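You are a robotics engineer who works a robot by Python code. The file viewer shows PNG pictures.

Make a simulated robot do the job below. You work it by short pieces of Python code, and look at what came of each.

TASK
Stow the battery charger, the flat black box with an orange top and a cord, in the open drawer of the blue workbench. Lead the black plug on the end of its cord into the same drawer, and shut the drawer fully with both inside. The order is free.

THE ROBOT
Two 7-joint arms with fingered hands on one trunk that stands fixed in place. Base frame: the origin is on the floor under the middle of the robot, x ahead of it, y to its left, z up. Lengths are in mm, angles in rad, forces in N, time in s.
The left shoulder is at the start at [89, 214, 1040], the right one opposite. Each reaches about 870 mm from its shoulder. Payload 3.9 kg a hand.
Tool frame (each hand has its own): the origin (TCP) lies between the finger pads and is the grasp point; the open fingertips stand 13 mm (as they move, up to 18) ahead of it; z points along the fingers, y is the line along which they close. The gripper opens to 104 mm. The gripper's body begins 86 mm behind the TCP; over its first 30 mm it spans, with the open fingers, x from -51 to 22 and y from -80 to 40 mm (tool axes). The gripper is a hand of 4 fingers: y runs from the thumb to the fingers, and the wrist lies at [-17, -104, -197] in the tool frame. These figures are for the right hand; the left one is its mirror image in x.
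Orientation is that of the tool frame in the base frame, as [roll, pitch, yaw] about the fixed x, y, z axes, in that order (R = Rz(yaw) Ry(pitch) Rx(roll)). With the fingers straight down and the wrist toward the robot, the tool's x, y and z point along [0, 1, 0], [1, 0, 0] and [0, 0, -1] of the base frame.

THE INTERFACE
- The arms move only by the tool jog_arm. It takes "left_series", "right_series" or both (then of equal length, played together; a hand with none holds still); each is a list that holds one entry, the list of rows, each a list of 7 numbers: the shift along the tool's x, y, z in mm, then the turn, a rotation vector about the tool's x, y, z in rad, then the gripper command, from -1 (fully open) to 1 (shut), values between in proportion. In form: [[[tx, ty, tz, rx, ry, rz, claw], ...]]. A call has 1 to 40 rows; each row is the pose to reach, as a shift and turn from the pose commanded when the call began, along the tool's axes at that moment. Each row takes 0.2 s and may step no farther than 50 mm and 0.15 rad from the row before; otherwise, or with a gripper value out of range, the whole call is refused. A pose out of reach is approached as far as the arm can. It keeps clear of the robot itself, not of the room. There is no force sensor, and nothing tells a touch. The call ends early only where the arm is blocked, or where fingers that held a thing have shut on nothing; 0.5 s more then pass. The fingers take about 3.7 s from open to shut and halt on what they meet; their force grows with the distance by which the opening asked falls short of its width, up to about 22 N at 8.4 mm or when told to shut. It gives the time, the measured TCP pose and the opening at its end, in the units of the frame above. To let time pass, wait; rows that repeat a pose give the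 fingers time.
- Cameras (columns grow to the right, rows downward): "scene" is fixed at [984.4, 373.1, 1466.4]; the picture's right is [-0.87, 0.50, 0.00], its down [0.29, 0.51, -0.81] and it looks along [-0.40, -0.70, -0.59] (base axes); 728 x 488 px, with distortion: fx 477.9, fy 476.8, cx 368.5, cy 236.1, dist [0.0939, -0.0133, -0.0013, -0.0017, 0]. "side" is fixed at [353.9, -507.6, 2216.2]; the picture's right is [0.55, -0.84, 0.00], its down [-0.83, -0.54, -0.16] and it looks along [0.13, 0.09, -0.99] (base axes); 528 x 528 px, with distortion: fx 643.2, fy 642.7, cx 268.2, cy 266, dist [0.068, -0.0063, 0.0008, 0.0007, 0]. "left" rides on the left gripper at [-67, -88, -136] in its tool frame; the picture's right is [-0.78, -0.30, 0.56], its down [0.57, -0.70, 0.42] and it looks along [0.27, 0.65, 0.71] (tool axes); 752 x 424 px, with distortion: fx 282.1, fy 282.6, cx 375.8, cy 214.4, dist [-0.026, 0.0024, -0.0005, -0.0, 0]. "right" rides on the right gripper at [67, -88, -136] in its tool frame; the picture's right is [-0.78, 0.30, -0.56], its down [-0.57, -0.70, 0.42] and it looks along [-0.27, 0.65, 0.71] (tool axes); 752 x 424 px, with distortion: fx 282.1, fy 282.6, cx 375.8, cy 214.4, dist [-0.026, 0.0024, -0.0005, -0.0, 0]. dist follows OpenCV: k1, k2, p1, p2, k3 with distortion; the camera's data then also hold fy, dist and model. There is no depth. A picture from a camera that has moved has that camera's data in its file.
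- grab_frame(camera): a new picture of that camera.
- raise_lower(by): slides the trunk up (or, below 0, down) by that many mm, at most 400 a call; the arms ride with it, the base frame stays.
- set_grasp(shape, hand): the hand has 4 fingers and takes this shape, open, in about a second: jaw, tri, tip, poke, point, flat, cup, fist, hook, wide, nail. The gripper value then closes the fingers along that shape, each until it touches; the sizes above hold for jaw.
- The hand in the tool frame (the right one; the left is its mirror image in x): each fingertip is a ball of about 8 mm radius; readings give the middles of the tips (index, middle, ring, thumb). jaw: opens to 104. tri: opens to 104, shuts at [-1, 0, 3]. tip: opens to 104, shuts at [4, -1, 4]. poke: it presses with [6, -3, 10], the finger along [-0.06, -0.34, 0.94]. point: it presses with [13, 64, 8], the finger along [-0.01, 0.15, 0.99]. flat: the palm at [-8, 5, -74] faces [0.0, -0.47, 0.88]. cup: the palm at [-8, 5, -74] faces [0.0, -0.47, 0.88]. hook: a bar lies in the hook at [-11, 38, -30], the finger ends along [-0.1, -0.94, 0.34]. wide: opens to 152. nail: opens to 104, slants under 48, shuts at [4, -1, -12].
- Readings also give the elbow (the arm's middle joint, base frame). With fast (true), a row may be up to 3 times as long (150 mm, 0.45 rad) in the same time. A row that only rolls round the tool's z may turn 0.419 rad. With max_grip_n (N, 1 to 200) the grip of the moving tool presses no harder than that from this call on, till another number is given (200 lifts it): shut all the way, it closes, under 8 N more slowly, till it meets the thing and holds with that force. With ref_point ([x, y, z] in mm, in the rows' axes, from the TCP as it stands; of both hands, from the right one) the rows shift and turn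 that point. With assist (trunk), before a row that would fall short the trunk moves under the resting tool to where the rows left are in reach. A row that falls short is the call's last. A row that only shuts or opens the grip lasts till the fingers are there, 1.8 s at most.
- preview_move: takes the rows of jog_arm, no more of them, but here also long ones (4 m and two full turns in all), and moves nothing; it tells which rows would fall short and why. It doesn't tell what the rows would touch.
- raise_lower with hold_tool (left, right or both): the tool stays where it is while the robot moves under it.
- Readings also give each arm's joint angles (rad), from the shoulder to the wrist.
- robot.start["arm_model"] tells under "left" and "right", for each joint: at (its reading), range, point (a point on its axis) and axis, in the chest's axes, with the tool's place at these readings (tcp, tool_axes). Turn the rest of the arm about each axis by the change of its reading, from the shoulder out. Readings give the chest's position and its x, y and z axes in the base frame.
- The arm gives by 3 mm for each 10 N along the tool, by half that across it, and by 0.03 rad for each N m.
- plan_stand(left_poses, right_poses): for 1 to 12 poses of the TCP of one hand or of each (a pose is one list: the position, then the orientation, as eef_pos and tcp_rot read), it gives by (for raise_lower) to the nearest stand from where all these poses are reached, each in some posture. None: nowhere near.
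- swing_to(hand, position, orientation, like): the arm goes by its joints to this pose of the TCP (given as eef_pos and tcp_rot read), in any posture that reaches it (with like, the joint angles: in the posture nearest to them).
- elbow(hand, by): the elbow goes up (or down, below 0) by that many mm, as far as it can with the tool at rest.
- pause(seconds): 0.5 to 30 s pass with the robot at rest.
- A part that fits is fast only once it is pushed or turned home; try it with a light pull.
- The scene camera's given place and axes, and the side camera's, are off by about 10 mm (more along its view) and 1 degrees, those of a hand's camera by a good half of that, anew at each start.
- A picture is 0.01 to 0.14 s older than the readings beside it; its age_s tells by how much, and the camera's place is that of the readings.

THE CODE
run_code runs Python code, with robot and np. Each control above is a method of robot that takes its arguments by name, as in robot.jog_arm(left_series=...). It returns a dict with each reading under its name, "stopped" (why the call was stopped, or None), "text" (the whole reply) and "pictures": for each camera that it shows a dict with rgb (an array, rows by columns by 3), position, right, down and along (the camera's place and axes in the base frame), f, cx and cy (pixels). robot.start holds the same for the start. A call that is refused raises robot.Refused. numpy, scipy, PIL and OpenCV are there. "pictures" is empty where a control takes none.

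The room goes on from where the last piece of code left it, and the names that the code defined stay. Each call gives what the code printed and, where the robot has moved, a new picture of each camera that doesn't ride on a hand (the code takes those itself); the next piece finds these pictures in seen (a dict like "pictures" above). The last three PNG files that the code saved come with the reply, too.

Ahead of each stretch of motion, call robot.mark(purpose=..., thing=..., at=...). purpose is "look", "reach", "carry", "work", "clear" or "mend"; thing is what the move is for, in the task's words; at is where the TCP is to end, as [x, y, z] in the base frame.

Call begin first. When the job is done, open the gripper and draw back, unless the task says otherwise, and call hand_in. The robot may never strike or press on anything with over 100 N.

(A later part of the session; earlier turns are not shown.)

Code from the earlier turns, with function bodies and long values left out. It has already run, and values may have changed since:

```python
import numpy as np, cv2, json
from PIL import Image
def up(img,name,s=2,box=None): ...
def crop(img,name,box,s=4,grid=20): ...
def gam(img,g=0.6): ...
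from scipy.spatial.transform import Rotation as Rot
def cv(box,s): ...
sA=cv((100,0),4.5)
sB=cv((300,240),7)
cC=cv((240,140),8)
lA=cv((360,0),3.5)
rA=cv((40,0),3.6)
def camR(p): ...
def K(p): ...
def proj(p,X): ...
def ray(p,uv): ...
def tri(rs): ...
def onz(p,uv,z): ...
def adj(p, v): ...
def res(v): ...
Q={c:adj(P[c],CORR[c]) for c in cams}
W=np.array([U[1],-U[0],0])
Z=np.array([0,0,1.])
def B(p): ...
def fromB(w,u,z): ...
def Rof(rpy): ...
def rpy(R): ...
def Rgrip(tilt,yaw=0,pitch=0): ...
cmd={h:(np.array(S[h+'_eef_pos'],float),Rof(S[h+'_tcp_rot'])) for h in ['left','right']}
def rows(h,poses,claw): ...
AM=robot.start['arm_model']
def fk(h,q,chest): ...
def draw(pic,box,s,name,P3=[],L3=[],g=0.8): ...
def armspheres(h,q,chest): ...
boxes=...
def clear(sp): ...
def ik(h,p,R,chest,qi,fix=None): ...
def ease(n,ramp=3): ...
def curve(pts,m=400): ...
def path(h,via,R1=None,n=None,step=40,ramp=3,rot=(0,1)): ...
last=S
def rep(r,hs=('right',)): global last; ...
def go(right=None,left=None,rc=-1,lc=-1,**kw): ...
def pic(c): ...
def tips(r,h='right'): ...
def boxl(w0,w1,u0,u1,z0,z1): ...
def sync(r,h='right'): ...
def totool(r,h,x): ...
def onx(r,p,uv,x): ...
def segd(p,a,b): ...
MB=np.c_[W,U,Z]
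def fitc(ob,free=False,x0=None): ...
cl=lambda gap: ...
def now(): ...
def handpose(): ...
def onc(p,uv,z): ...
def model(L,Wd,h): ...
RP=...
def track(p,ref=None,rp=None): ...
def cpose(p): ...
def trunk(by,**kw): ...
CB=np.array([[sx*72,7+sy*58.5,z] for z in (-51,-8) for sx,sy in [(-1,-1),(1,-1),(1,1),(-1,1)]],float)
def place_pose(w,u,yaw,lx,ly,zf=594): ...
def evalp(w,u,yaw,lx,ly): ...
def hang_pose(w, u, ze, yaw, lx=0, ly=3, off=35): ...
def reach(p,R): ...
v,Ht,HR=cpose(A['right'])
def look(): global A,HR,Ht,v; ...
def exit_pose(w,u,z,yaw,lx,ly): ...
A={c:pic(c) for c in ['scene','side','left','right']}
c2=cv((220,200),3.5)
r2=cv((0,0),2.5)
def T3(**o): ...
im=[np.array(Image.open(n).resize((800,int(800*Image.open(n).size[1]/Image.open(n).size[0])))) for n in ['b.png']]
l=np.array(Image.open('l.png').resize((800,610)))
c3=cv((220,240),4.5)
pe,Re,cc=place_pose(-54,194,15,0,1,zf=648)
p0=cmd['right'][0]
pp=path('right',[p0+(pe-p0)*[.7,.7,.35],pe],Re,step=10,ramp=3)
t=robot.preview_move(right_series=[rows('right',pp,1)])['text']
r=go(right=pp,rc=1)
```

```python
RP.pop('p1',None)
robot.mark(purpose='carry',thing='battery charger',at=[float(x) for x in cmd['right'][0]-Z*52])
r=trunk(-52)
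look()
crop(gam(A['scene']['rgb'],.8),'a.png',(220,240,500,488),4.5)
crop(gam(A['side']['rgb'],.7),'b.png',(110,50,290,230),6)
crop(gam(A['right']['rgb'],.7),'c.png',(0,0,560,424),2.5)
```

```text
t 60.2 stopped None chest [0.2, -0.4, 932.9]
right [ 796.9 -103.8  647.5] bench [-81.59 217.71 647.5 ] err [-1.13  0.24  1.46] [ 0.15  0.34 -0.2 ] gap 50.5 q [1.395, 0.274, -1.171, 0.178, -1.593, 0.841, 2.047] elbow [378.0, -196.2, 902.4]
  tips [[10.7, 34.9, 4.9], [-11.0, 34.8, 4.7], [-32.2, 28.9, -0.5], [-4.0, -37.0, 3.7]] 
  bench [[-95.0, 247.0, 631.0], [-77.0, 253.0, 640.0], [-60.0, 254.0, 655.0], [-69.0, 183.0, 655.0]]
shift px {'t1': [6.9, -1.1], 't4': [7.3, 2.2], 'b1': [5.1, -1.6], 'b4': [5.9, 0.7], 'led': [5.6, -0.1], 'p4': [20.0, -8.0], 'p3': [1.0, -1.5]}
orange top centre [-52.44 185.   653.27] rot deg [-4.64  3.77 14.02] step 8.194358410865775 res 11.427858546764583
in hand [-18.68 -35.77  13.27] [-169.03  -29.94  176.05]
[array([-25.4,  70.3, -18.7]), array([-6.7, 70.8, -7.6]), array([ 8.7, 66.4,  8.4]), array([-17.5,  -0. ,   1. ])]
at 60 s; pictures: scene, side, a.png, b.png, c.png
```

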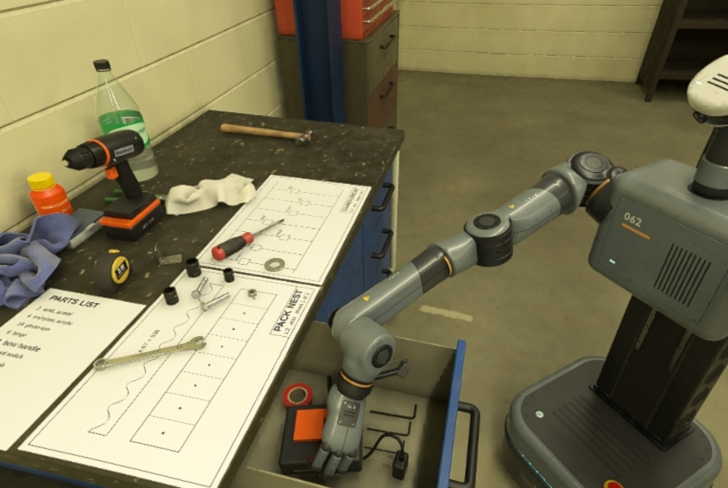

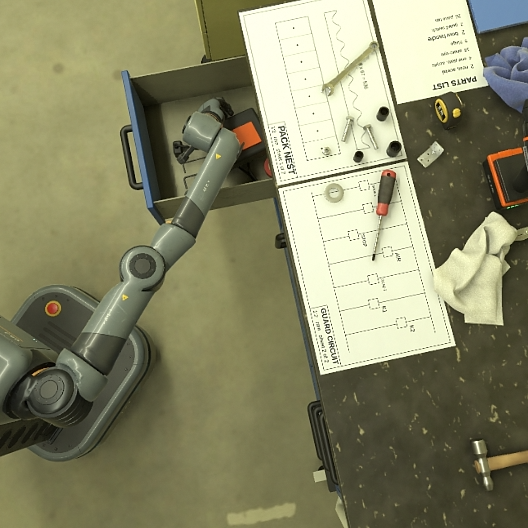

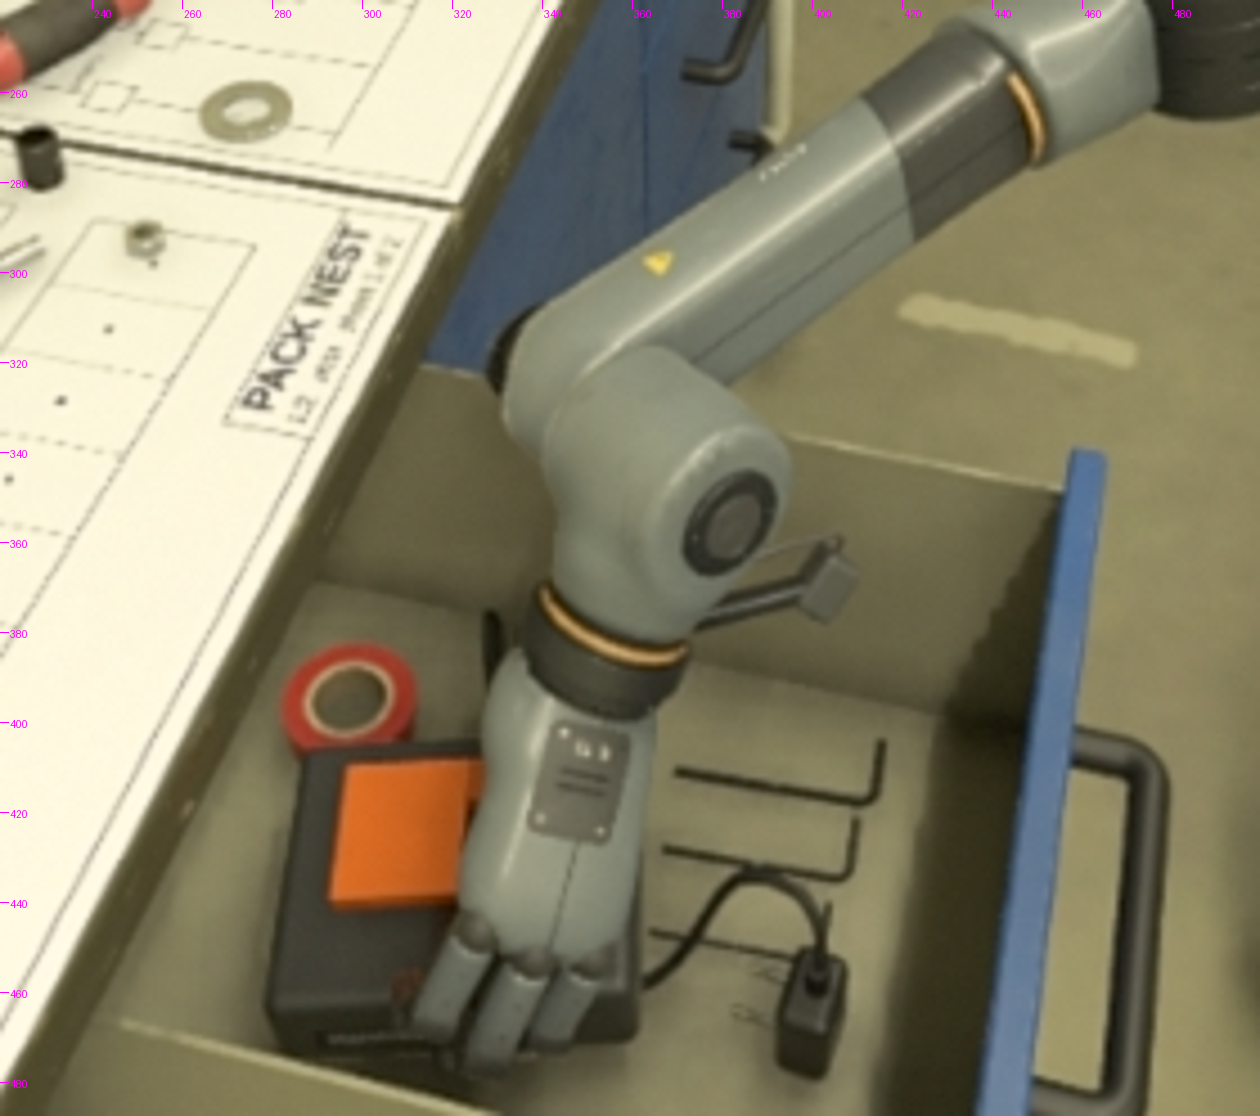

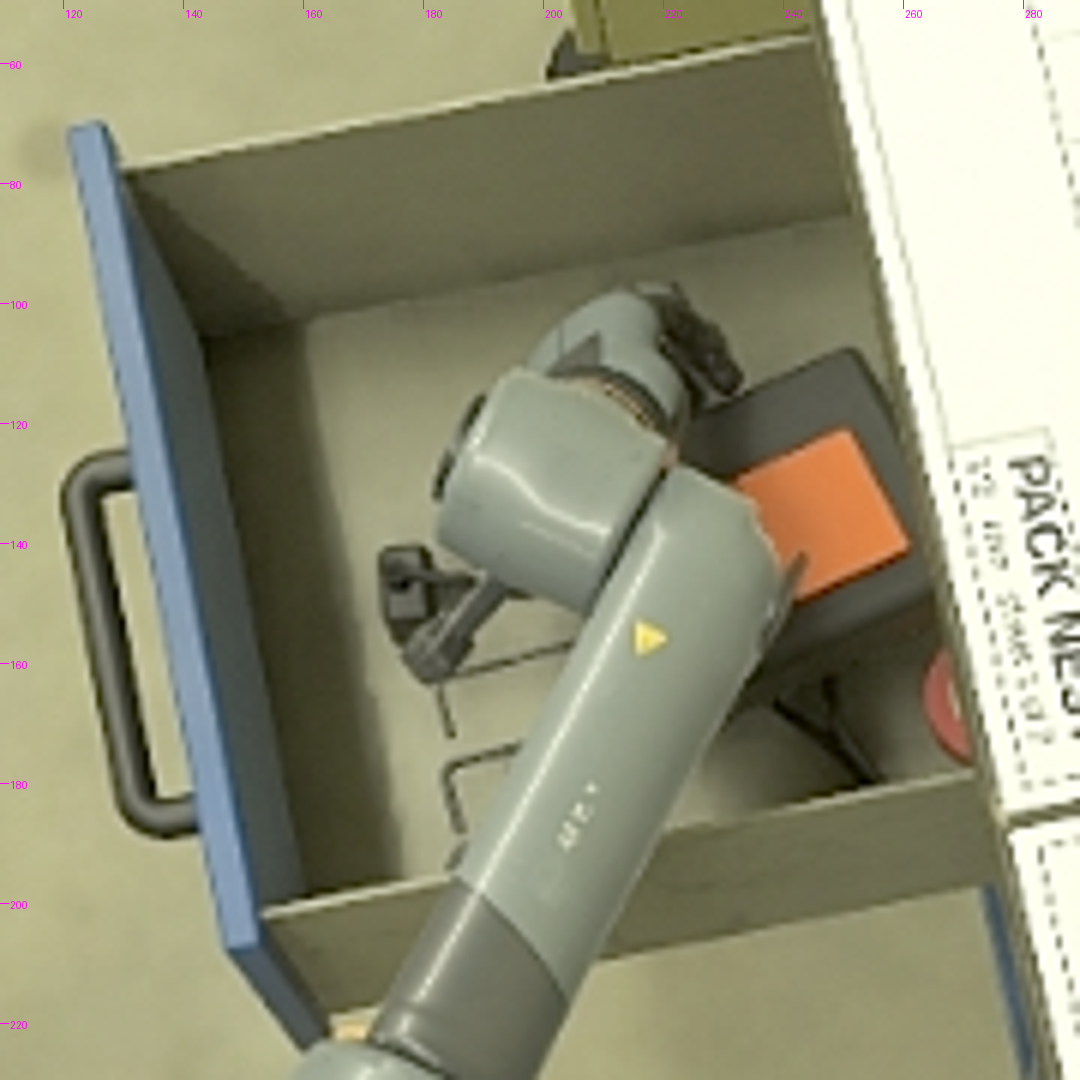

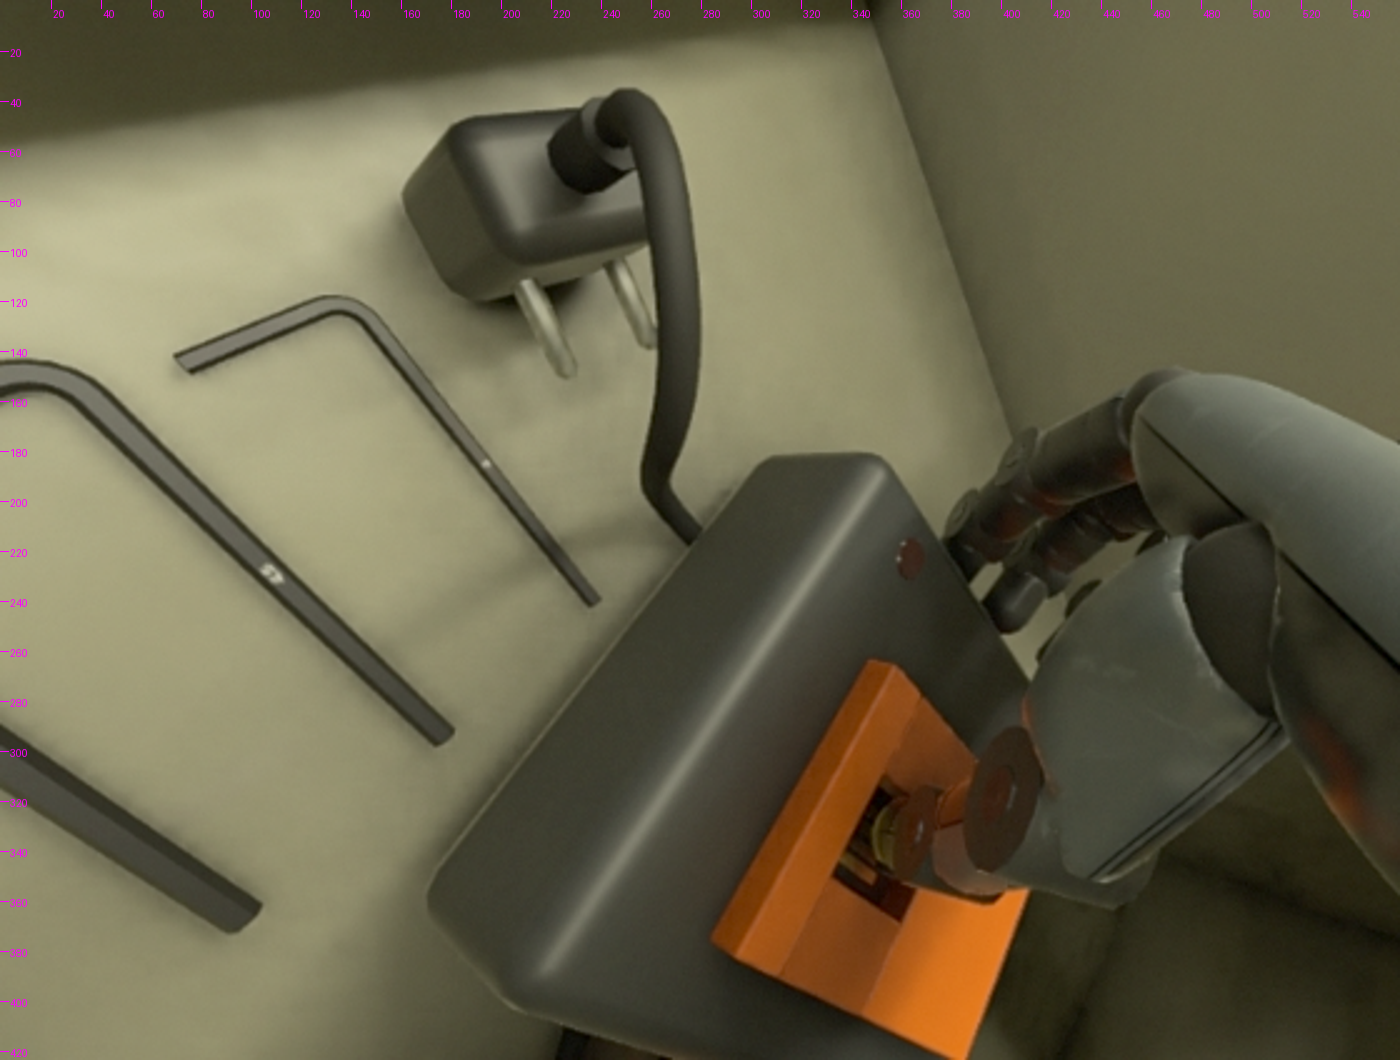

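```python
print('shut handle',B(tri([ray(Q['side'],sB(72,1160)),ray(Q['scene'],cC(1140,546))])))
print('shut handle foot',B(tri([ray(Q['scene'],cC(1054,544)),(tri([ray(Q['side'],sB(72,1160)),ray(Q['scene'],cC(1140,546))]),W)])))
print('door handle foot',B(tri([ray(Q['left'],lA(1016,812)),ray(Q['right'],rA(876,865))])),'bend',B(tri([ray(Q['left'],lA(1012,858)),ray(Q['right'],rA(830,872))])))
print('front now',B(onz(A['side'],sA(217,936),772)))
RPUSH=Rgrip(80,0,0)
p0=cmd['right'][0]
via=[p0+Z*45-W*4,fromB(-125,218,815),fromB(-270,205,880),fromB(-385,185,810),fromB(-365,178,728),fromB(-330,178,728)]
pp=path('right',via,RPUSH,step=36,ramp=4,rot=(.2,.85)); print(len(pp))
print(robot.preview_move(right_series=[rows('right',pp+[(fromB(0,178,728),RPUSH)],0)])['text'])
def handsph(p,R): return [(p+R@np.array(t,float),r) for t,r in [((11,38,4),9),((-33,38,1),9),((0,-38,3),10),((12,48,-33),12),((-36,48,-35),12),((0,-38,-47),15),((8,25,-78),17),((-35,25,-78),17),((7,8,4),8),((-30,8,0),8)]]
q=np.array(last['right_joint angles']); ch=last['chest position']
for p,R in pp:
    q,e=ik('right',p,R,ch,q); print(B(p).round(),q,round(e,1),clear(armspheres('right',q,ch)+handsph(p,R)))
for w in [-200,-100,0]:
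    q,e=ik('right',fromB(w,178,728),RPUSH,ch,q); print(w,q,e,clear(armspheres('right',q,ch)+handsph(fromB(w,178,728),RPUSH))['top'])
```

```text
shut handle [ -24.86 -490.44  720.91]
shut handle foot [  14.25 -489.43  719.34]
door handle foot [ 28.26 -60.67 539.76] bend [ -3.17 -60.14 540.58]
front now [-297.86   26.2   772.  ]
19
right hand would fall short: row 13, 14, 15, 16, 17, 18, 19, 20 (row 13: joint 5, 7 at its end (1 is at the shoulder); short by 37.0 mm and 0.105 rad; another posture of the arm reaches the last pose; with assist the robot looks for a place from which the rows are in reach)
right fingertips at the last pose, as now bent (base frame): [[854.0, -165.0, 717.0], [857.0, -168.0, 737.0], [851.0, -174.0, 759.0], [805.0, -218.0, 731.0]]
[-81. 218. 651.] [ 1.39  0.29 -1.18  0.21 -1.6   0.84  2.07] 0.0 {'rwall': (61, 17), 'lwall': (56, 22), 'front': (67, 17), 'top': (47, 4)}
[-83. 218. 666.] [ 1.4   0.34 -1.19  0.3  -1.62  0.87  2.12] 0.0 {'rwall': (64, 17), 'lwall': (56, 22), 'front': (66, 17), 'top': (52, 4)}
[-87. 218. 689.] [ 1.43  0.4  -1.21  0.39 -1.63  0.9   2.19] 0.0 {'rwall': (73, 17), 'lwall': (56, 22), 'front': (69, 17), 'top': (67, 4)}
[-95. 218. 720.] [ 1.46  0.45 -1.22  0.49 -1.65  0.95  2.26] 0.0 {'rwall': (92, 17), 'lwall': (56, 22), 'front': (79, 17), 'top': (76, 27)}
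[-105.  218.  755.] [ 1.51  0.51 -1.22  0.59 -1.66  1.01  2.33] 0.0 {'rwall': (117, 17), 'lwall': (62, 22), 'front': (98, 17), 'top': (70, 27)}
[-121.  218.  787.] [ 1.55  0.6  -1.27  0.81 -1.76  1.    2.51] 0.0 {'rwall': (131, 17), 'lwall': (78, 21), 'front': (103, 17), 'top': (84, 27)}
[-145.  216.  814.] [ 1.61  0.67 -1.31  1.01 -1.87  1.02  2.69] 0.0 {'rwall': (139, 17), 'lwall': (92, 21), 'front': (101, 21), 'top': (109, 19)}
[-174.  214.  835.] [ 1.67  0.71 -1.34  1.18 -1.99  1.05  2.87] 0.0 {'rwall': (146, 17), 'lwall': (104, 18), 'front': (88, 21), 'top': (141, 19)}
[-206.  211.  851.] [ 1.67  0.71 -1.29  1.33 -2.16  1.16  3.  ] 0.0 {'rwall': (153, 20), 'lwall': (115, 18), 'front': (81, 21), 'top': (177, 19)}
[-240.  207.  861.] [ 1.5   0.63 -1.03  1.48 -2.47  1.38  3.  ] 0.0 {'rwall': (156, 20), 'lwall': (124, 18), 'front': (72, 18), 'top': (215, 19)}
[-276.  203.  863.] [ 1.4   0.54 -0.92  1.6  -2.69  1.53  3.  ] 0.0 {'rwall': (153, 20), 'lwall': (128, 18), 'front': (66, 18), 'top': (225, 16)}
[-310.  198.  854.] [ 1.35  0.46 -0.92  1.7  -2.86  1.63  3.  ] 3.9 {'rwall': (145, 20), 'lwall': (130, 18), 'front': (59, 18), 'top': (228, 16)}
[-341.  193.  836.] [ 1.37  0.43 -0.99  1.73 -2.86  1.68  3.  ] 25.4 {'rwall': (138, 20), 'lwall': (135, 18), 'front': (57, 18), 'top': (235, 16)}
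[-366.  187.  811.] [ 1.4   0.4  -1.07  1.74 -2.86  1.71  3.  ] 47.7 {'rwall': (134, 20), 'lwall': (142, 18), 'front': (63, 18), 'top': (243, 16)}
[-376.  182.  778.] [ 1.41  0.38 -1.15  1.73 -2.86  1.71  3.  ] 68.3 {'rwall': (129, 20), 'lwall': (146, 18), 'front': (65, 20), 'top': (247, 16)}
[-366.  180.  747.] [ 1.36  0.39 -1.17  1.72 -2.86  1.65  3.  ] 76.0 {'rwall': (120, 20), 'lwall': (142, 19), 'front': (52, 19), 'top': (239, 16)}
[-349.  178.  732.] [ 1.33  0.43 -1.18  1.72 -2.86  1.6   3.  ] 78.3 {'rwall': (109, 20), 'lwall': (134, 19), 'front': (35, 19), 'top': (230, 16)}
[-335.  178.  728.] [ 1.32  0.46 -1.17  1.72 -2.86  1.57  3.  ] 77.6 {'rwall': (102, 20), 'lwall': (129, 19), 'front': (21, 19), 'top': (224, 16)}
[-330.  178.  728.] [ 1.31  0.47 -1.17  1.72 -2.86  1.56  3.  ] 77.0 {'rwall': (99, 20), 'lwall': (127, 19), 'front': (15, 19), 'top': (222, 16)}
-200 [ 1.25  0.68 -1.15  1.62 -2.86  1.25  3.  ] 60.9079266212298 (180, 19)
-100 [ 1.25  0.75 -1.16  1.43 -2.86  1.    3.  ] 48.85593158555122 (82, 19)
0 [ 1.28  0.73 -1.21  1.11 -2.86  0.72  3.  ] 36.31280484002387 (15, 22)
at 60 s; pictures: scene, side
```

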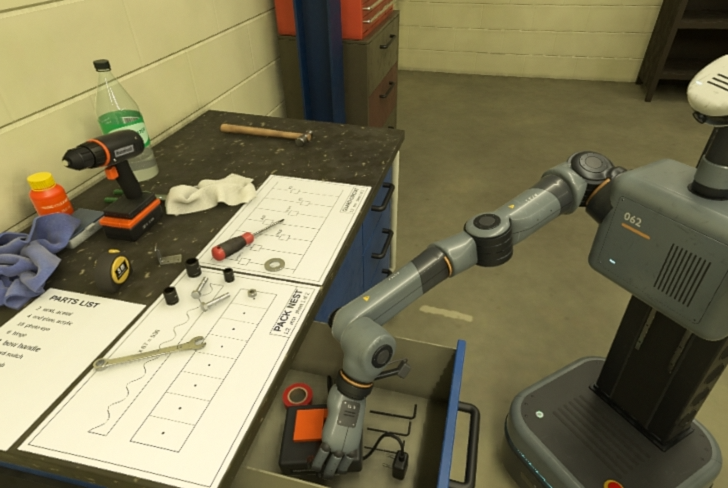

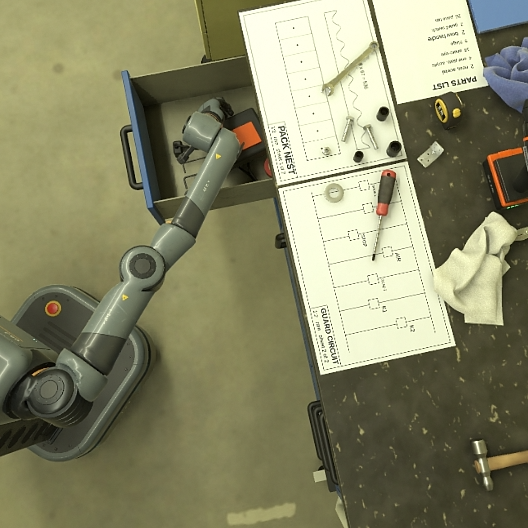

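```python
rg=np.array(AM['right']['range'])
for tilt,yaw,pit,u in [(80,15,0,150),(80,25,0,150),(80,35,0,150),(70,25,0,150),(70,35,0,150),(60,25,0,150),(80,25,0,70),(80,15,0,70),(70,45,20,150),(60,60,35,150),(45,70,45,150)]:
    R=Rgrip(tilt,yaw,pit)
    via=[p0+Z*45-W*4,fromB(-125,218,815),fromB(-270,205,880),fromB(-385,u+10,810),fromB(-365,u,728),fromB(-330,u,728)]
    pp=path('right',via,R,step=36,ramp=4,rot=(.2,.85))+[(fromB(w,u,728),R) for w in range(-290,20,30)]
    t=robot.preview_move(right_series=[rows('right',pp,0)])['text'].split('\n')[0]
    q=np.array(last['right_joint angles']); qs=[];es=[]
    for p,RR in pp: q,e=ik('right',p,RR,ch,q); qs.append(q); es.append(e)
    qs=np.array(qs)
    print(tilt,yaw,pit,u,'z',(MB.T@R[:,2]).round(2),t[:130],'\n   ',round(max(es),1),qs.min(0),qs.max(0))
print(last['left_eef_pos'],last['left_joint angles'],cmd['left'][0])
```

```text
80 15 0 150 z [ 0.95  0.25 -0.17] right hand would fall short: row 13, 14, 15, 16, 17, 18, 19, 20, 21, 22, 23, 24, 25, 26, 27, 28, 29, 30 (row 13: joint 5, 7 at its 
    64.7 [ 0.32 -0.28 -1.33  0.22 -2.86  0.41  1.01] [ 1.68  0.97  0.29  2.04 -1.6   1.52  3.  ]
80 25 0 150 z [ 0.89  0.42 -0.17] right hand would fall short: row 14, 15, 16, 17, 18, 19, 20, 21, 22, 23, 24, 25, 26, 27, 28 (row 14: joint 5, 7 at its end (1 is a 
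    55.1 [-0.06 -0.37 -1.29  0.22 -2.86  0.5   0.67] [ 1.64  0.91  0.24  2.13 -1.6   1.35  3.  ]
80 35 0 150 z [ 0.81  0.56 -0.17] right hand would fall short: row 14, 15, 16, 17, 18, 19, 20, 21, 22, 23 (row 14: joint 5, 7 at its end (1 is at the shoulder); sho 
    43.4 [-0.14 -0.18 -1.26  0.22 -2.86  0.54  0.45] [ 1.61  0.88  0.12  2.18 -1.6   1.14  3.  ]
70 25 0 150 z [ 0.85  0.4  -0.34] right hand would fall short: row 15, 16, 17, 18, 19, 20, 21, 22, 23, 24 (row 15: joint 5, 7 at its end (1 is at the shoulder); sho 
    30.5 [ 0.09 -0.4  -1.28  0.22 -2.86  0.67  1.02] [ 1.66  0.92  0.24  2.12 -1.6   1.36  3.  ]
70 35 0 150 z [ 0.77  0.54 -0.34] right hand would fall short: row 15, 16, 17, 18, 19, 20 (row 15: joint 5, 7 at its end (1 is at the shoulder); short by 12.0 mm an 
    16.4 [-0.19 -0.4  -1.25  0.22 -2.86  0.83  0.67] [ 1.61  0.89  0.49  2.17 -1.6   1.13  3.  ]
60 25 0 150 z [ 0.78  0.37 -0.5 ] right hand would fall short: row 16, 17 (row 16: joint 5, 7 at its end (1 is at the shoulder); short by 10.0 mm and 0.017 rad; ano 
    6.2 [ 0.94  0.29 -1.26  0.22 -2.86  0.26  1.63] [ 1.65  1.03 -0.89  2.1  -1.51  1.34  3.  ]
80 25 0 70 z [ 0.89  0.42 -0.17] right hand would fall short: row 14, 15, 16, 17, 18, 19, 20, 21, 22, 23, 24, 25, 26, 27, 28 (row 14: joint 5, 7 at its end (1 is a 
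    56.6 [-0.28 -0.11 -1.3   0.21 -2.86  0.5   0.82] [ 1.67  1.07  0.11  2.42 -1.6   1.41  3.  ]
80 15 0 70 z [ 0.95  0.25 -0.17] right hand would fall short: row 14, 15, 16, 17, 18, 19, 20, 21, 22, 23, 24, 25, 26, 27, 28, 29, 30, 31 (row 14: joint 5, 7 at its 
    66.3 [-0.14 -0.36 -1.32  0.21 -2.86  0.54  0.95] [ 1.68  1.13  0.32  2.35 -1.6   1.61  3.  ]
70 45 20 150 z [ 0.87  0.38 -0.32] right hand would fall short: row 15, 16, 17, 18, 19, 20, 21, 22 (row 15: joint 5, 7 at its end (1 is at the shoulder); short by 12 
    19.4 [ 0.64  0.29 -1.3   0.22 -2.86  0.26  1.7 ] [ 1.7   0.93 -0.61  2.1  -1.6   1.37  3.  ]
60 60 35 150 z [ 0.85  0.33 -0.41] every row is in reach 
    0.0 [ 1.26  0.29 -1.45  0.22 -2.7   0.32  1.68] [ 1.73  1.03 -1.18  2.01 -1.6   1.32  3.  ]
45 70 45 150 z [ 0.84  0.23 -0.5 ] every row is in reach 
    0.0 [ 1.37  0.29 -1.54  0.22 -2.23  0.63  1.52] [ 1.76  0.94 -1.18  1.81 -1.53  1.22  2.88]
[401.0, 378.9, 1041.4] [1.468, 2.22, -0.895, 1.829, -1.112, 1.459, -3.005] [ 400.    380.   1040.53]
at 60 s; pictures: scene, side
```

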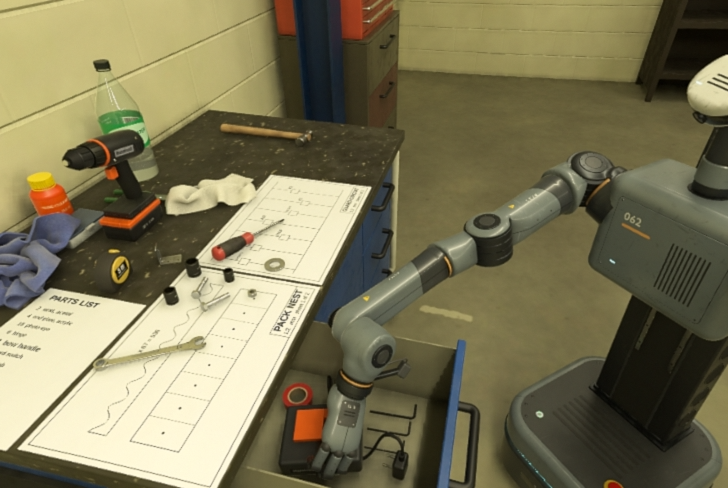

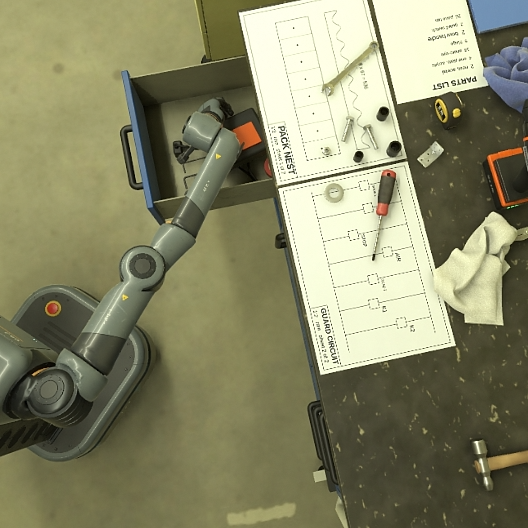

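```python
HS=[((7,8,4),8),((-11,8,4),8),((-30,8,0),8),((0,-9,3),9),((9,25,-9),10),((-11,26,-9),10),((-33,25,-12),10),((11,36,-32),12),((-11,38,-32),12),((-36,36,-35),12),((10,25,-78),16),((-36,25,-80),16),((0,-20,-19),12),((0,-35,-47),16),((0,-35,-80),22),((-25,-20,-110),27),((-17,-62,-141),42),((-17,-104,-197),48),((70,-97,-146),24)]
HP=np.array([h[0] for h in HS],float); HRd=np.array([h[1] for h in HS],float)
def pushinfo(R,u,z):
    b=HP@(MB.T@R).T; f=b[:,0]+HRd; lead=f[:4].max(); b=b+[-lead,u,z]   # face at w=0
    hd=min(min(segd(x,np.array(a,float),np.array(c,float)) for a,c in [((-33,109,687),(-33,256,687)),((0,109,687),(-33,109,687)),((0,256,687),(-33,256,687))])-8-r for x,r in zip(b,HRd))
    ov=min(np.linalg.norm(x-np.clip(x,[-34,-999,785],[999,999,825]))-r for x,r in zip(b,HRd))
    return lead,hd,ov,(lead-f[:4]).round(1),lead-f[4:].max(),b[:4]
cands=[]
for tilt in [40,50,55,60,65]:
  for yaw in [40,50,60,70,80]:
    for pit in [25,35,45,55,65]:
      R=Rgrip(tilt,yaw,pit); zw=R[:,2]@W
      if zw<.8: continue
      lead,hd,ov,gaps,rest,b=pushinfo(R,160,735)
      if np.sort(gaps)[1]>3 or rest<3: continue
      q=np.array([1.67,0.71,-1.34,1.18,-1.99,1.05,2.5]); m=9
      for w in [-370,-200,0]:
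          q,e=ik('right',fromB(w,160,735),R,ch,q); m=min(m,(q-rg[:,0]).min(),(rg[:,1]-q).min())-(e>1)
      if m>0.02: print(tilt,yaw,pit,round(zw,2),'margin',round(m,2),'rot',round(np.degrees(Rot.from_matrix(cmd['right'][1].T@R).magnitude())),'lead',round(lead),'handle',round(hd),'over',round(ov),gaps,round(rest),'side',np.round(pushinfo(R,60,715)[1:3]))
```

```text
40 60 45 0.84 margin 0.09 rot 38 lead 16 handle 16 over -6 [10.8  3.9  0.   1.4] 13 side [16. 11.]
40 70 55 0.9 margin 0.15 rot 46 lead 15 handle 13 over -3 [8.  3.3 1.9 0. ] 13 side [15. 13.]
40 70 65 0.94 margin 0.1 rot 49 lead 14 handle 10 over 5 [5.9 1.2 0.  0.7] 12 side [ 8. 19.]
at 60 s; pictures: none, as the robot has not moved
```

```python
RPUSH=Rgrip(40,70,58); PU,PZ=60,706
lead,hd,ov,gaps,rest,b=pushinfo(RPUSH,PU,PZ); print(lead,hd,ov,gaps,b.round())
p0=cmd['right'][0]; R0=cmd['right'][1]
wpre=-299-lead-18
via=[p0+Z*50-W*4,fromB(-125,205,810),fromB(-265,140,855),fromB(-375,80,815),fromB(-385,PU-3,PZ+8),fromB(wpre,PU,PZ)]
pp=path('right',via,RPUSH,step=34,ramp=4,rot=(.18,.8)); print(len(pp))
t=robot.preview_move(right_series=[rows('right',pp+[(fromB(w,PU,PZ),RPUSH) for w in range(-300,30,30)],0)])['text']; print(t); assert 'every row' in t
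boxes['handle']=([-341,101,679],[-299,264,695])
q=np.array(last['right_joint angles']); mn={}
for p,R in pp:
    q,e=ik('right',p,R,ch,q); c=clear(armspheres('right',q,ch)+handsph(p,R)+[(p+R@a,b_) for a,b_ in zip(HP,HRd)])
    for k in c: mn[k]=min(mn.get(k,999),c[k][0])
print(mn); assert min(mn.values())>=12
robot.mark(purpose='clear',thing='battery charger',at=[float(x) for x in p0])
r=go(right=[(p0,R0)],rc=cl(62))
assert r['right_finger_gap']>57
robot.mark(purpose='reach',thing='drawer',at=[float(x) for x in pp[-1][0]])
r=go(right=pp,rc=[cl(62)]*5+[1]*(len(pp)-5))
A={c:pic(c) for c in ['scene','side','left','right']}
crop(gam(A['scene']['rgb'],.8),'a.png',(220,240,560,488),4)
crop(gam(A['side']['rgb'],.7),'b.png',(70,50,290,260),5.5)
crop(gam(A['right']['rgb'],.7),'c.png',(0,0,752,424),1.8)
```

```text
14.54390479436098 8.619276752281529 23.250696778690767 [7.2 2.5 1.2 0. ] [[-15.  61. 695.]
 [-11.  74. 706.]
 [ -9.  87. 720.]
 [ -9.  54. 711.]]
20
every row is in reach
right fingertips at the last pose, as now bent (base frame): [[751.0, -254.0, 675.0], [765.0, -247.0, 688.0], [775.0, -244.0, 708.0], [741.0, -301.0, 731.0]]
{'rwall': 24, 'lwall': 56, 'front': 8, 'top': 47, 'handle': -2}
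Traceback (most recent call last):
  File "code47", line 14, in <module>
    print(mn); assert min(mn.values())>=12
                      ^^^^^^^^^^^^^^^^^^^^
AssertionError
at 60 s; pictures: scene, side
```

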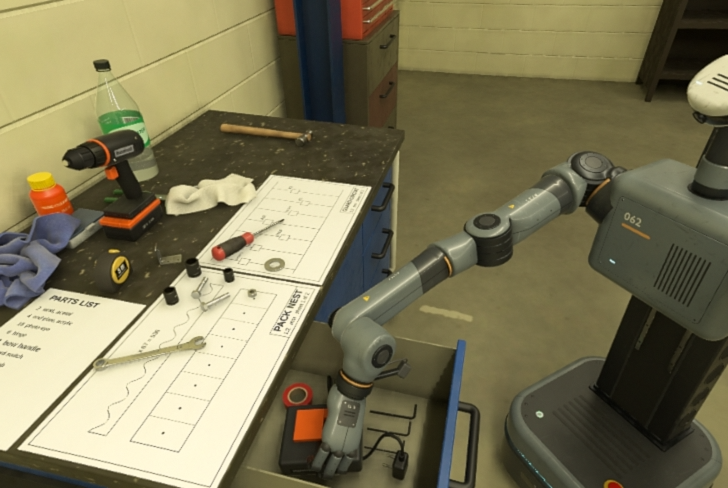

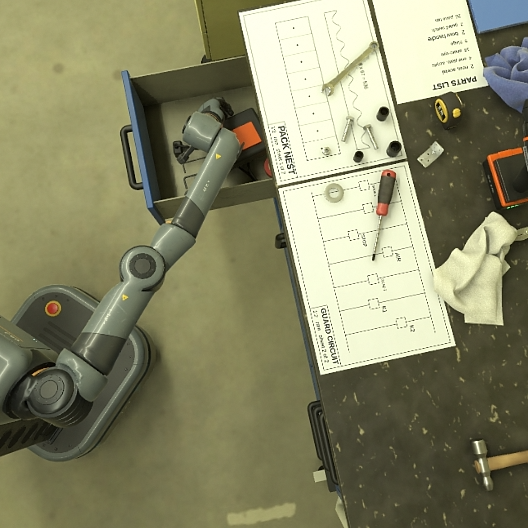

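```python
PU,PZ=52,713
lead,hd,ov,gaps,rest,b=pushinfo(RPUSH,PU,PZ); print(lead,hd,ov,gaps,b.round())
wpre=-299-lead-22
via=[p0+Z*50-W*4,fromB(-125,205,810),fromB(-265,140,858),fromB(-378,70,818),fromB(-388,PU-3,PZ+8),fromB(wpre,PU,PZ)]
pp=path('right',via,RPUSH,step=34,ramp=4,rot=(.18,.8)); print(len(pp))
t=robot.preview_move(right_series=[rows('right',pp+[(fromB(w,PU,PZ),RPUSH) for w in range(-300,30,30)],0)])['text']; print(t); assert 'every row' in t
q=np.array(last['right_joint angles']); mn={}
for i,(p,R) in enumerate(pp):
    q,e=ik('right',p,R,ch,q); c=clear(armspheres('right',q,ch)+(handsph(p,R) if i<16 else [])+[(p+R@a,b_) for a,b_ in zip(HP,HRd)])
    for k in c: mn[k]=min(mn.get(k,999),c[k][0])
print(mn); assert min(mn.values())>=10
robot.mark(purpose='clear',thing='battery charger',at=[float(x) for x in p0])
r=go(right=[(p0,R0)],rc=cl(62))
assert r['right_finger_gap']>57
robot.mark(purpose='reach',thing='drawer',at=[float(x) for x in pp[-1][0]])
r=go(right=pp,rc=[cl(62)]*5+[1]*(len(pp)-5))
A={c:pic(c) for c in ['scene','side','left','right']}
crop(gam(A['scene']['rgb'],.8),'a.png',(220,240,560,488),4)
crop(gam(A['side']['rgb'],.7),'b.png',(70,50,290,260),5.5)
crop(gam(A['right']['rgb'],.7),'c.png',(0,0,752,424),1.8)
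```

```text
14.54390479436098 17.51424660097804 16.696355786563075 [7.2 2.5 1.2 0. ] [[-15.  53. 702.]
 [-11.  66. 713.]
 [ -9.  79. 727.]
 [ -9.  46. 718.]]
21
every row is in reach
right fingertips at the last pose, as now bent (base frame): [[745.0, -260.0, 682.0], [760.0, -253.0, 695.0], [769.0, -250.0, 715.0], [736.0, -306.0, 738.0]]
{'rwall': 38, 'lwall': 56, 'front': 22, 'top': 47, 'handle': 17}
t 62.4 stopped None chest [0.1, -0.3, 932.9]
right [ 798.2 -104.2  646.1] bench [-80.38 218.33 646.1 ] err [ 0.17 -0.16  0.06] [ 0.12  0.21 -0.22] gap 63.9 q [1.398, 0.253, -1.164, 0.136, -1.585, 0.838, 2.018] elbow [374.5, -189.7, 898.3]
  tips [[10.3, 38.6, 4.3], [-11.3, 38.7, 4.0], [-31.1, 32.7, 0.3], [-4.0, -45.0, 2.4]] 
  bench [[-95.0, 252.0, 629.0], [-76.0, 258.0, 638.0], [-60.0, 258.0, 652.0], [-67.0, 176.0, 656.0]]
t 67.1 stopped None chest [0.3, -0.5, 933.0]
right [498.7 -47.2 713.3] bench [-334.78   50.3   713.3 ] err [-0.63 -1.75  0.3 ] [-0.05  0.17  0.1 ] gap 0.0 q [1.543, 0.78, -1.456, 2.035, -2.316, 1.478, 2.93] elbow [359.9, -321.3, 980.1]
  tips [[7.1, 3.2, 3.8], [-11.3, 3.2, 3.7], [-30.7, 4.3, -0.2], [-1.0, -6.7, 2.2]] 
  bench [[-334.0, 48.0, 705.0], [-329.0, 61.0, 717.0], [-328.0, 75.0, 730.0], [-330.0, 46.0, 717.0]]
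at 67 s; pictures: scene, side, a.png, b.png, c.png
```

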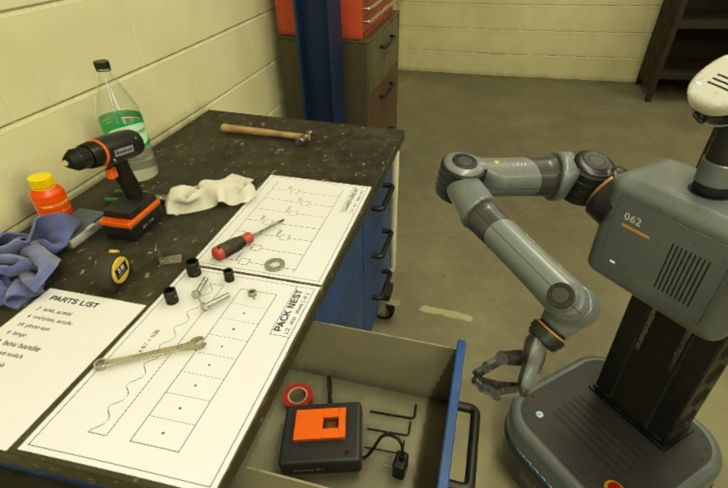

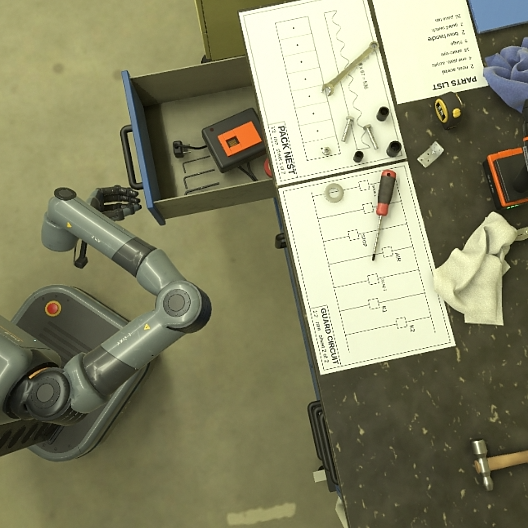

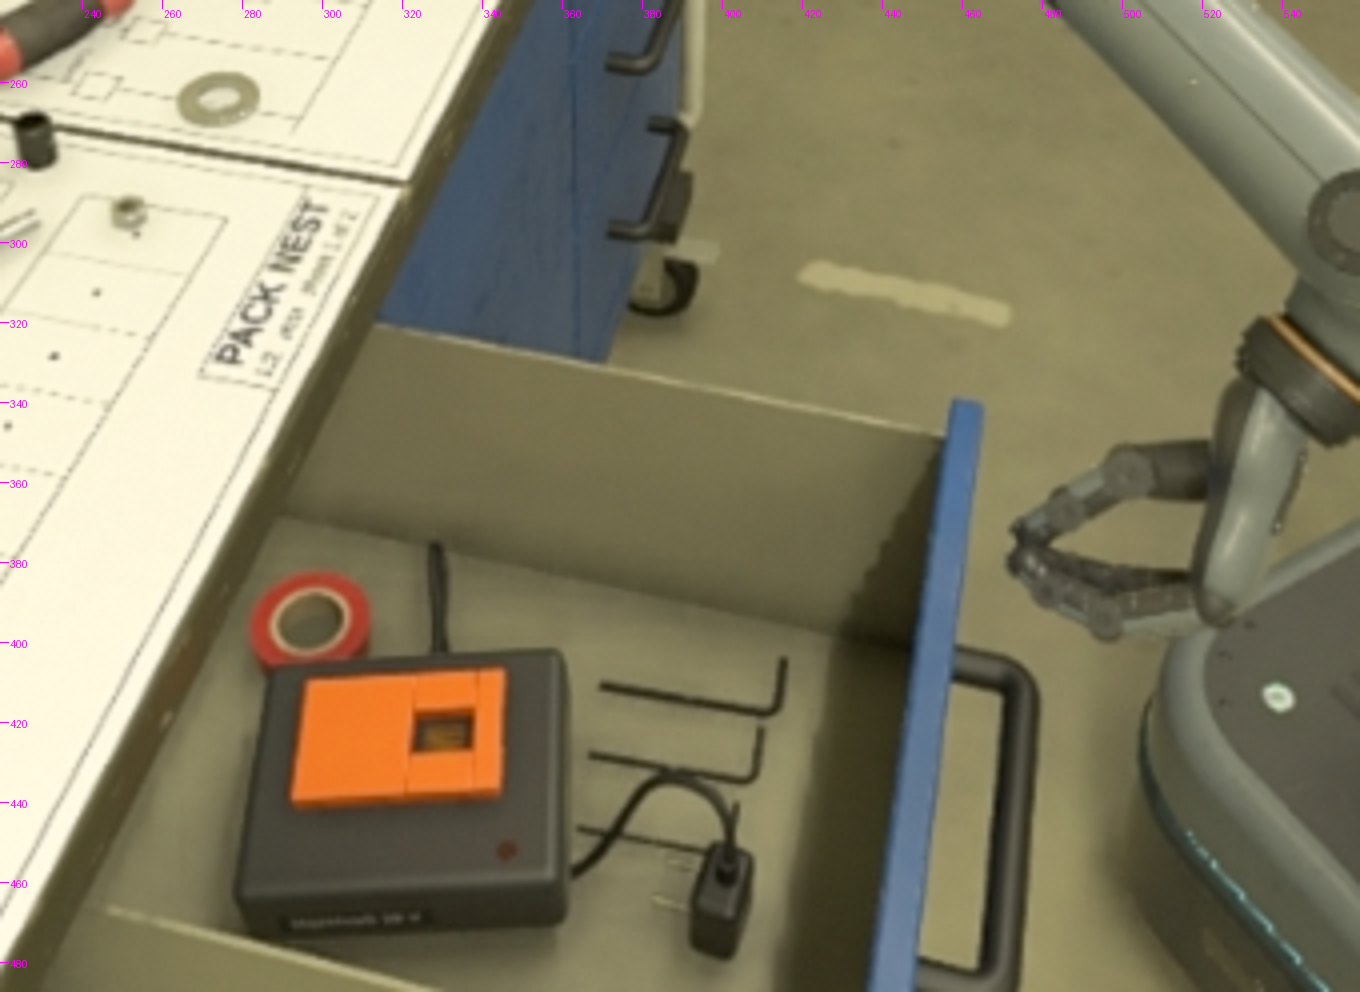

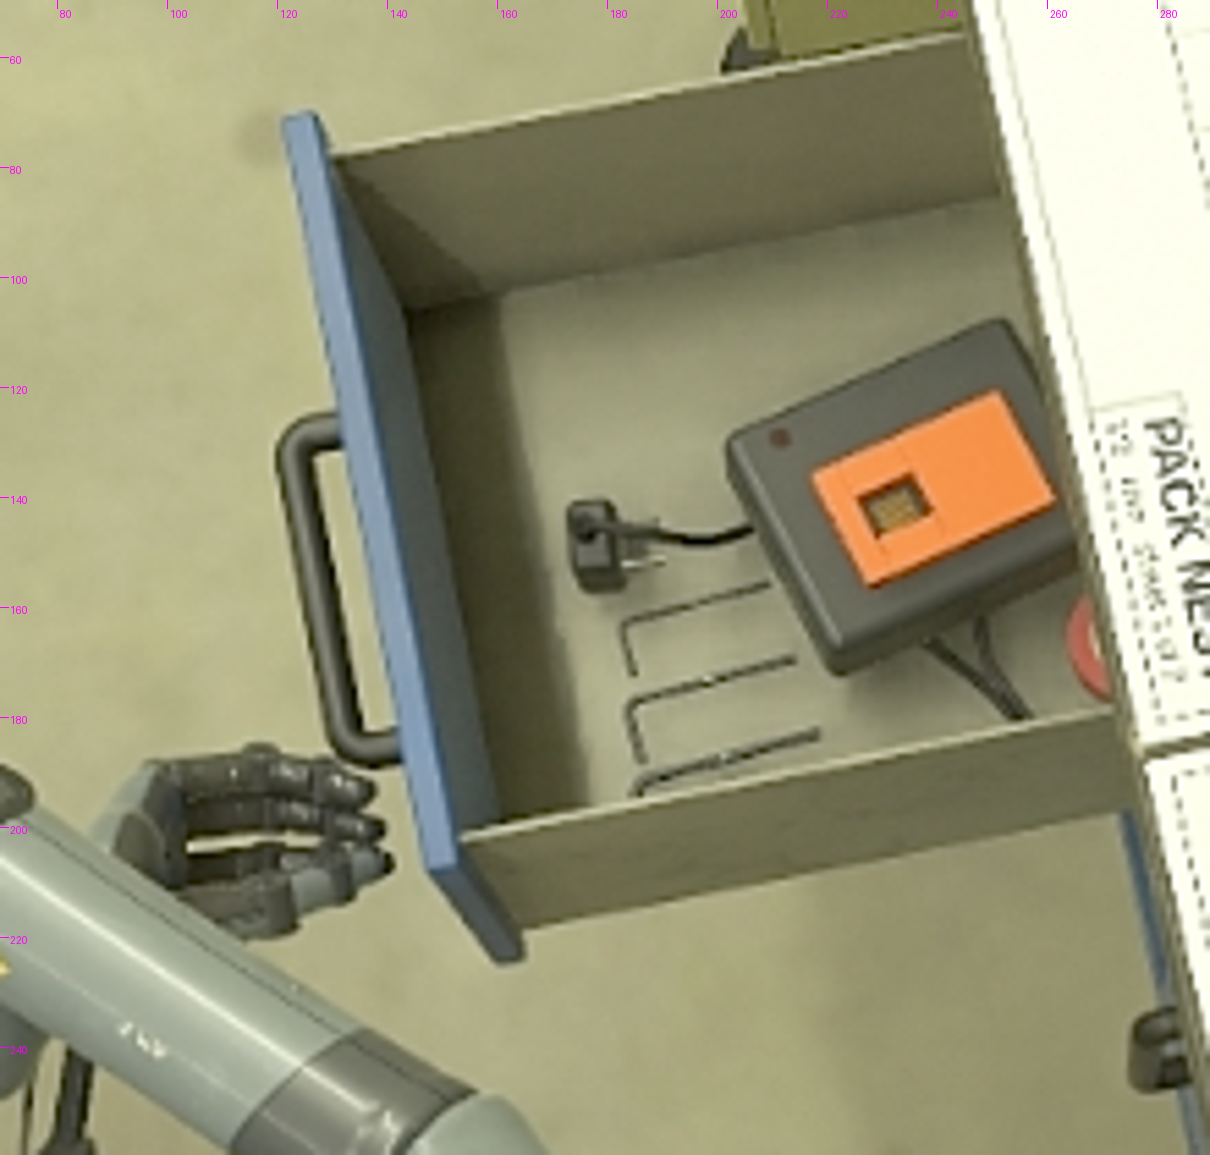

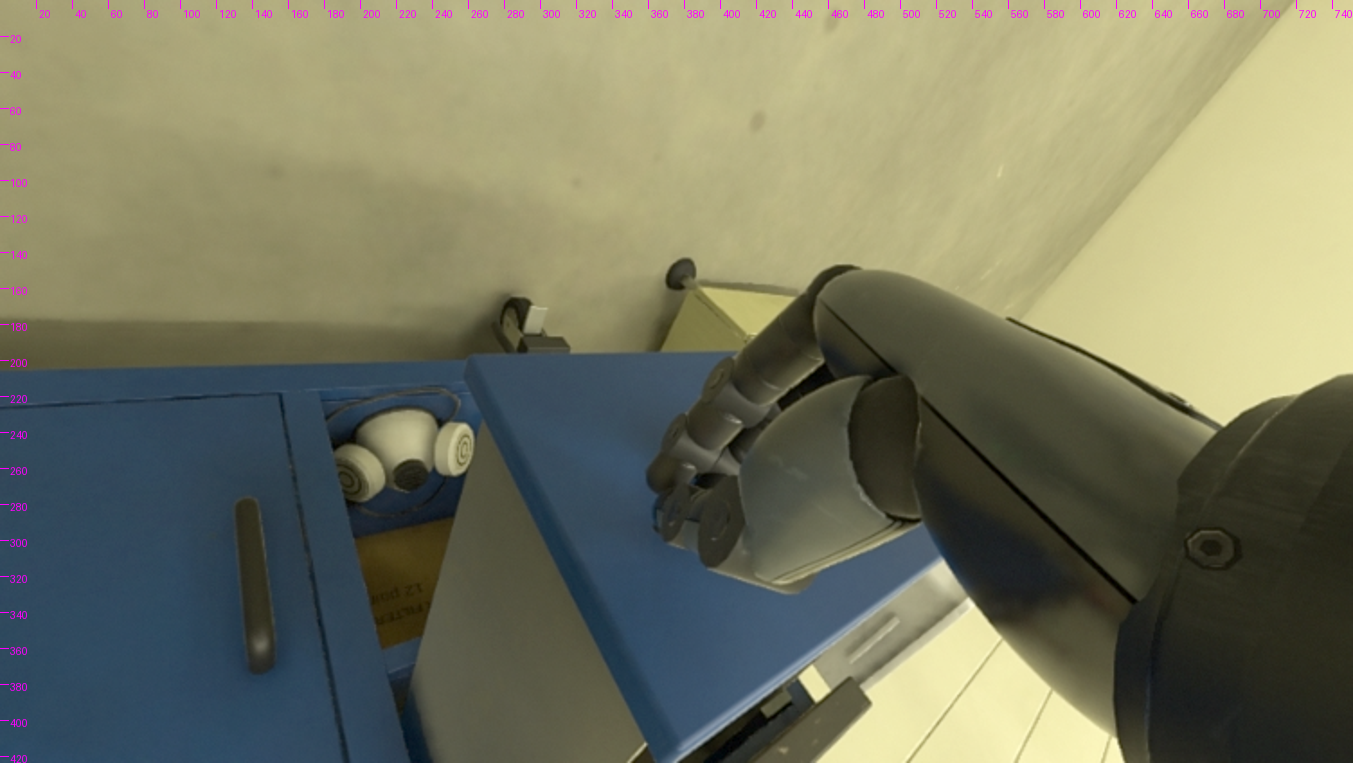

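```python
PU,PZ=54,710
ws=np.r_[-328,-320,-313,-313+(301)*ease(17,4)]
pp=[(fromB(w,PU-2*(w+313)/301,PZ),RPUSH) for w in ws]
t=robot.preview_move(right_series=[rows('right',pp,1)])['text']; assert 'every row' in t,t
robot.mark(purpose='work',thing='drawer',at=[float(x) for x in fromB(5,52,PZ)])
r=go(right=pp,rc=1)
print(clear(armspheres('right',r['right_joint angles'],r['chest position']))['top'])
A={c:pic(c) for c in ['scene','side','left','right']}
crop(gam(A['left']['rgb'],.7),'a.png',(480,0,752,200),4.5)
crop(gam(A['side']['rgb'],.7),'b.png',(180,50,340,270),5.5)
crop(gam(A['right']['rgb'],.6),'c.png',(0,0,752,424),1.8)
```

```text
t 71.3 stopped None chest [-0.5, 0.7, 931.9]
right [ 732.7 -270.2  709.9] bench [-11.55  53.68 709.9 ] err [ 1.49  0.89 -0.1 ] [-0.22  0.   -0.14] gap 0.0 q [1.401, 1.087, -1.478, 1.358, -2.032, 0.789, 2.096] elbow [313.3, -402.3, 966.5]
  tips [[6.7, 5.9, 4.3], [-10.7, 3.9, 4.7], [-30.3, 2.5, 0.4], [-0.6, -6.0, 2.1]] 
  bench [[-11.0, 53.0, 700.0], [-6.0, 64.0, 712.0], [-4.0, 77.0, 728.0], [-8.0, 50.0, 713.0]]
(71, 2)
at 71 s; pictures: scene, side, a.png, b.png, c.png
```

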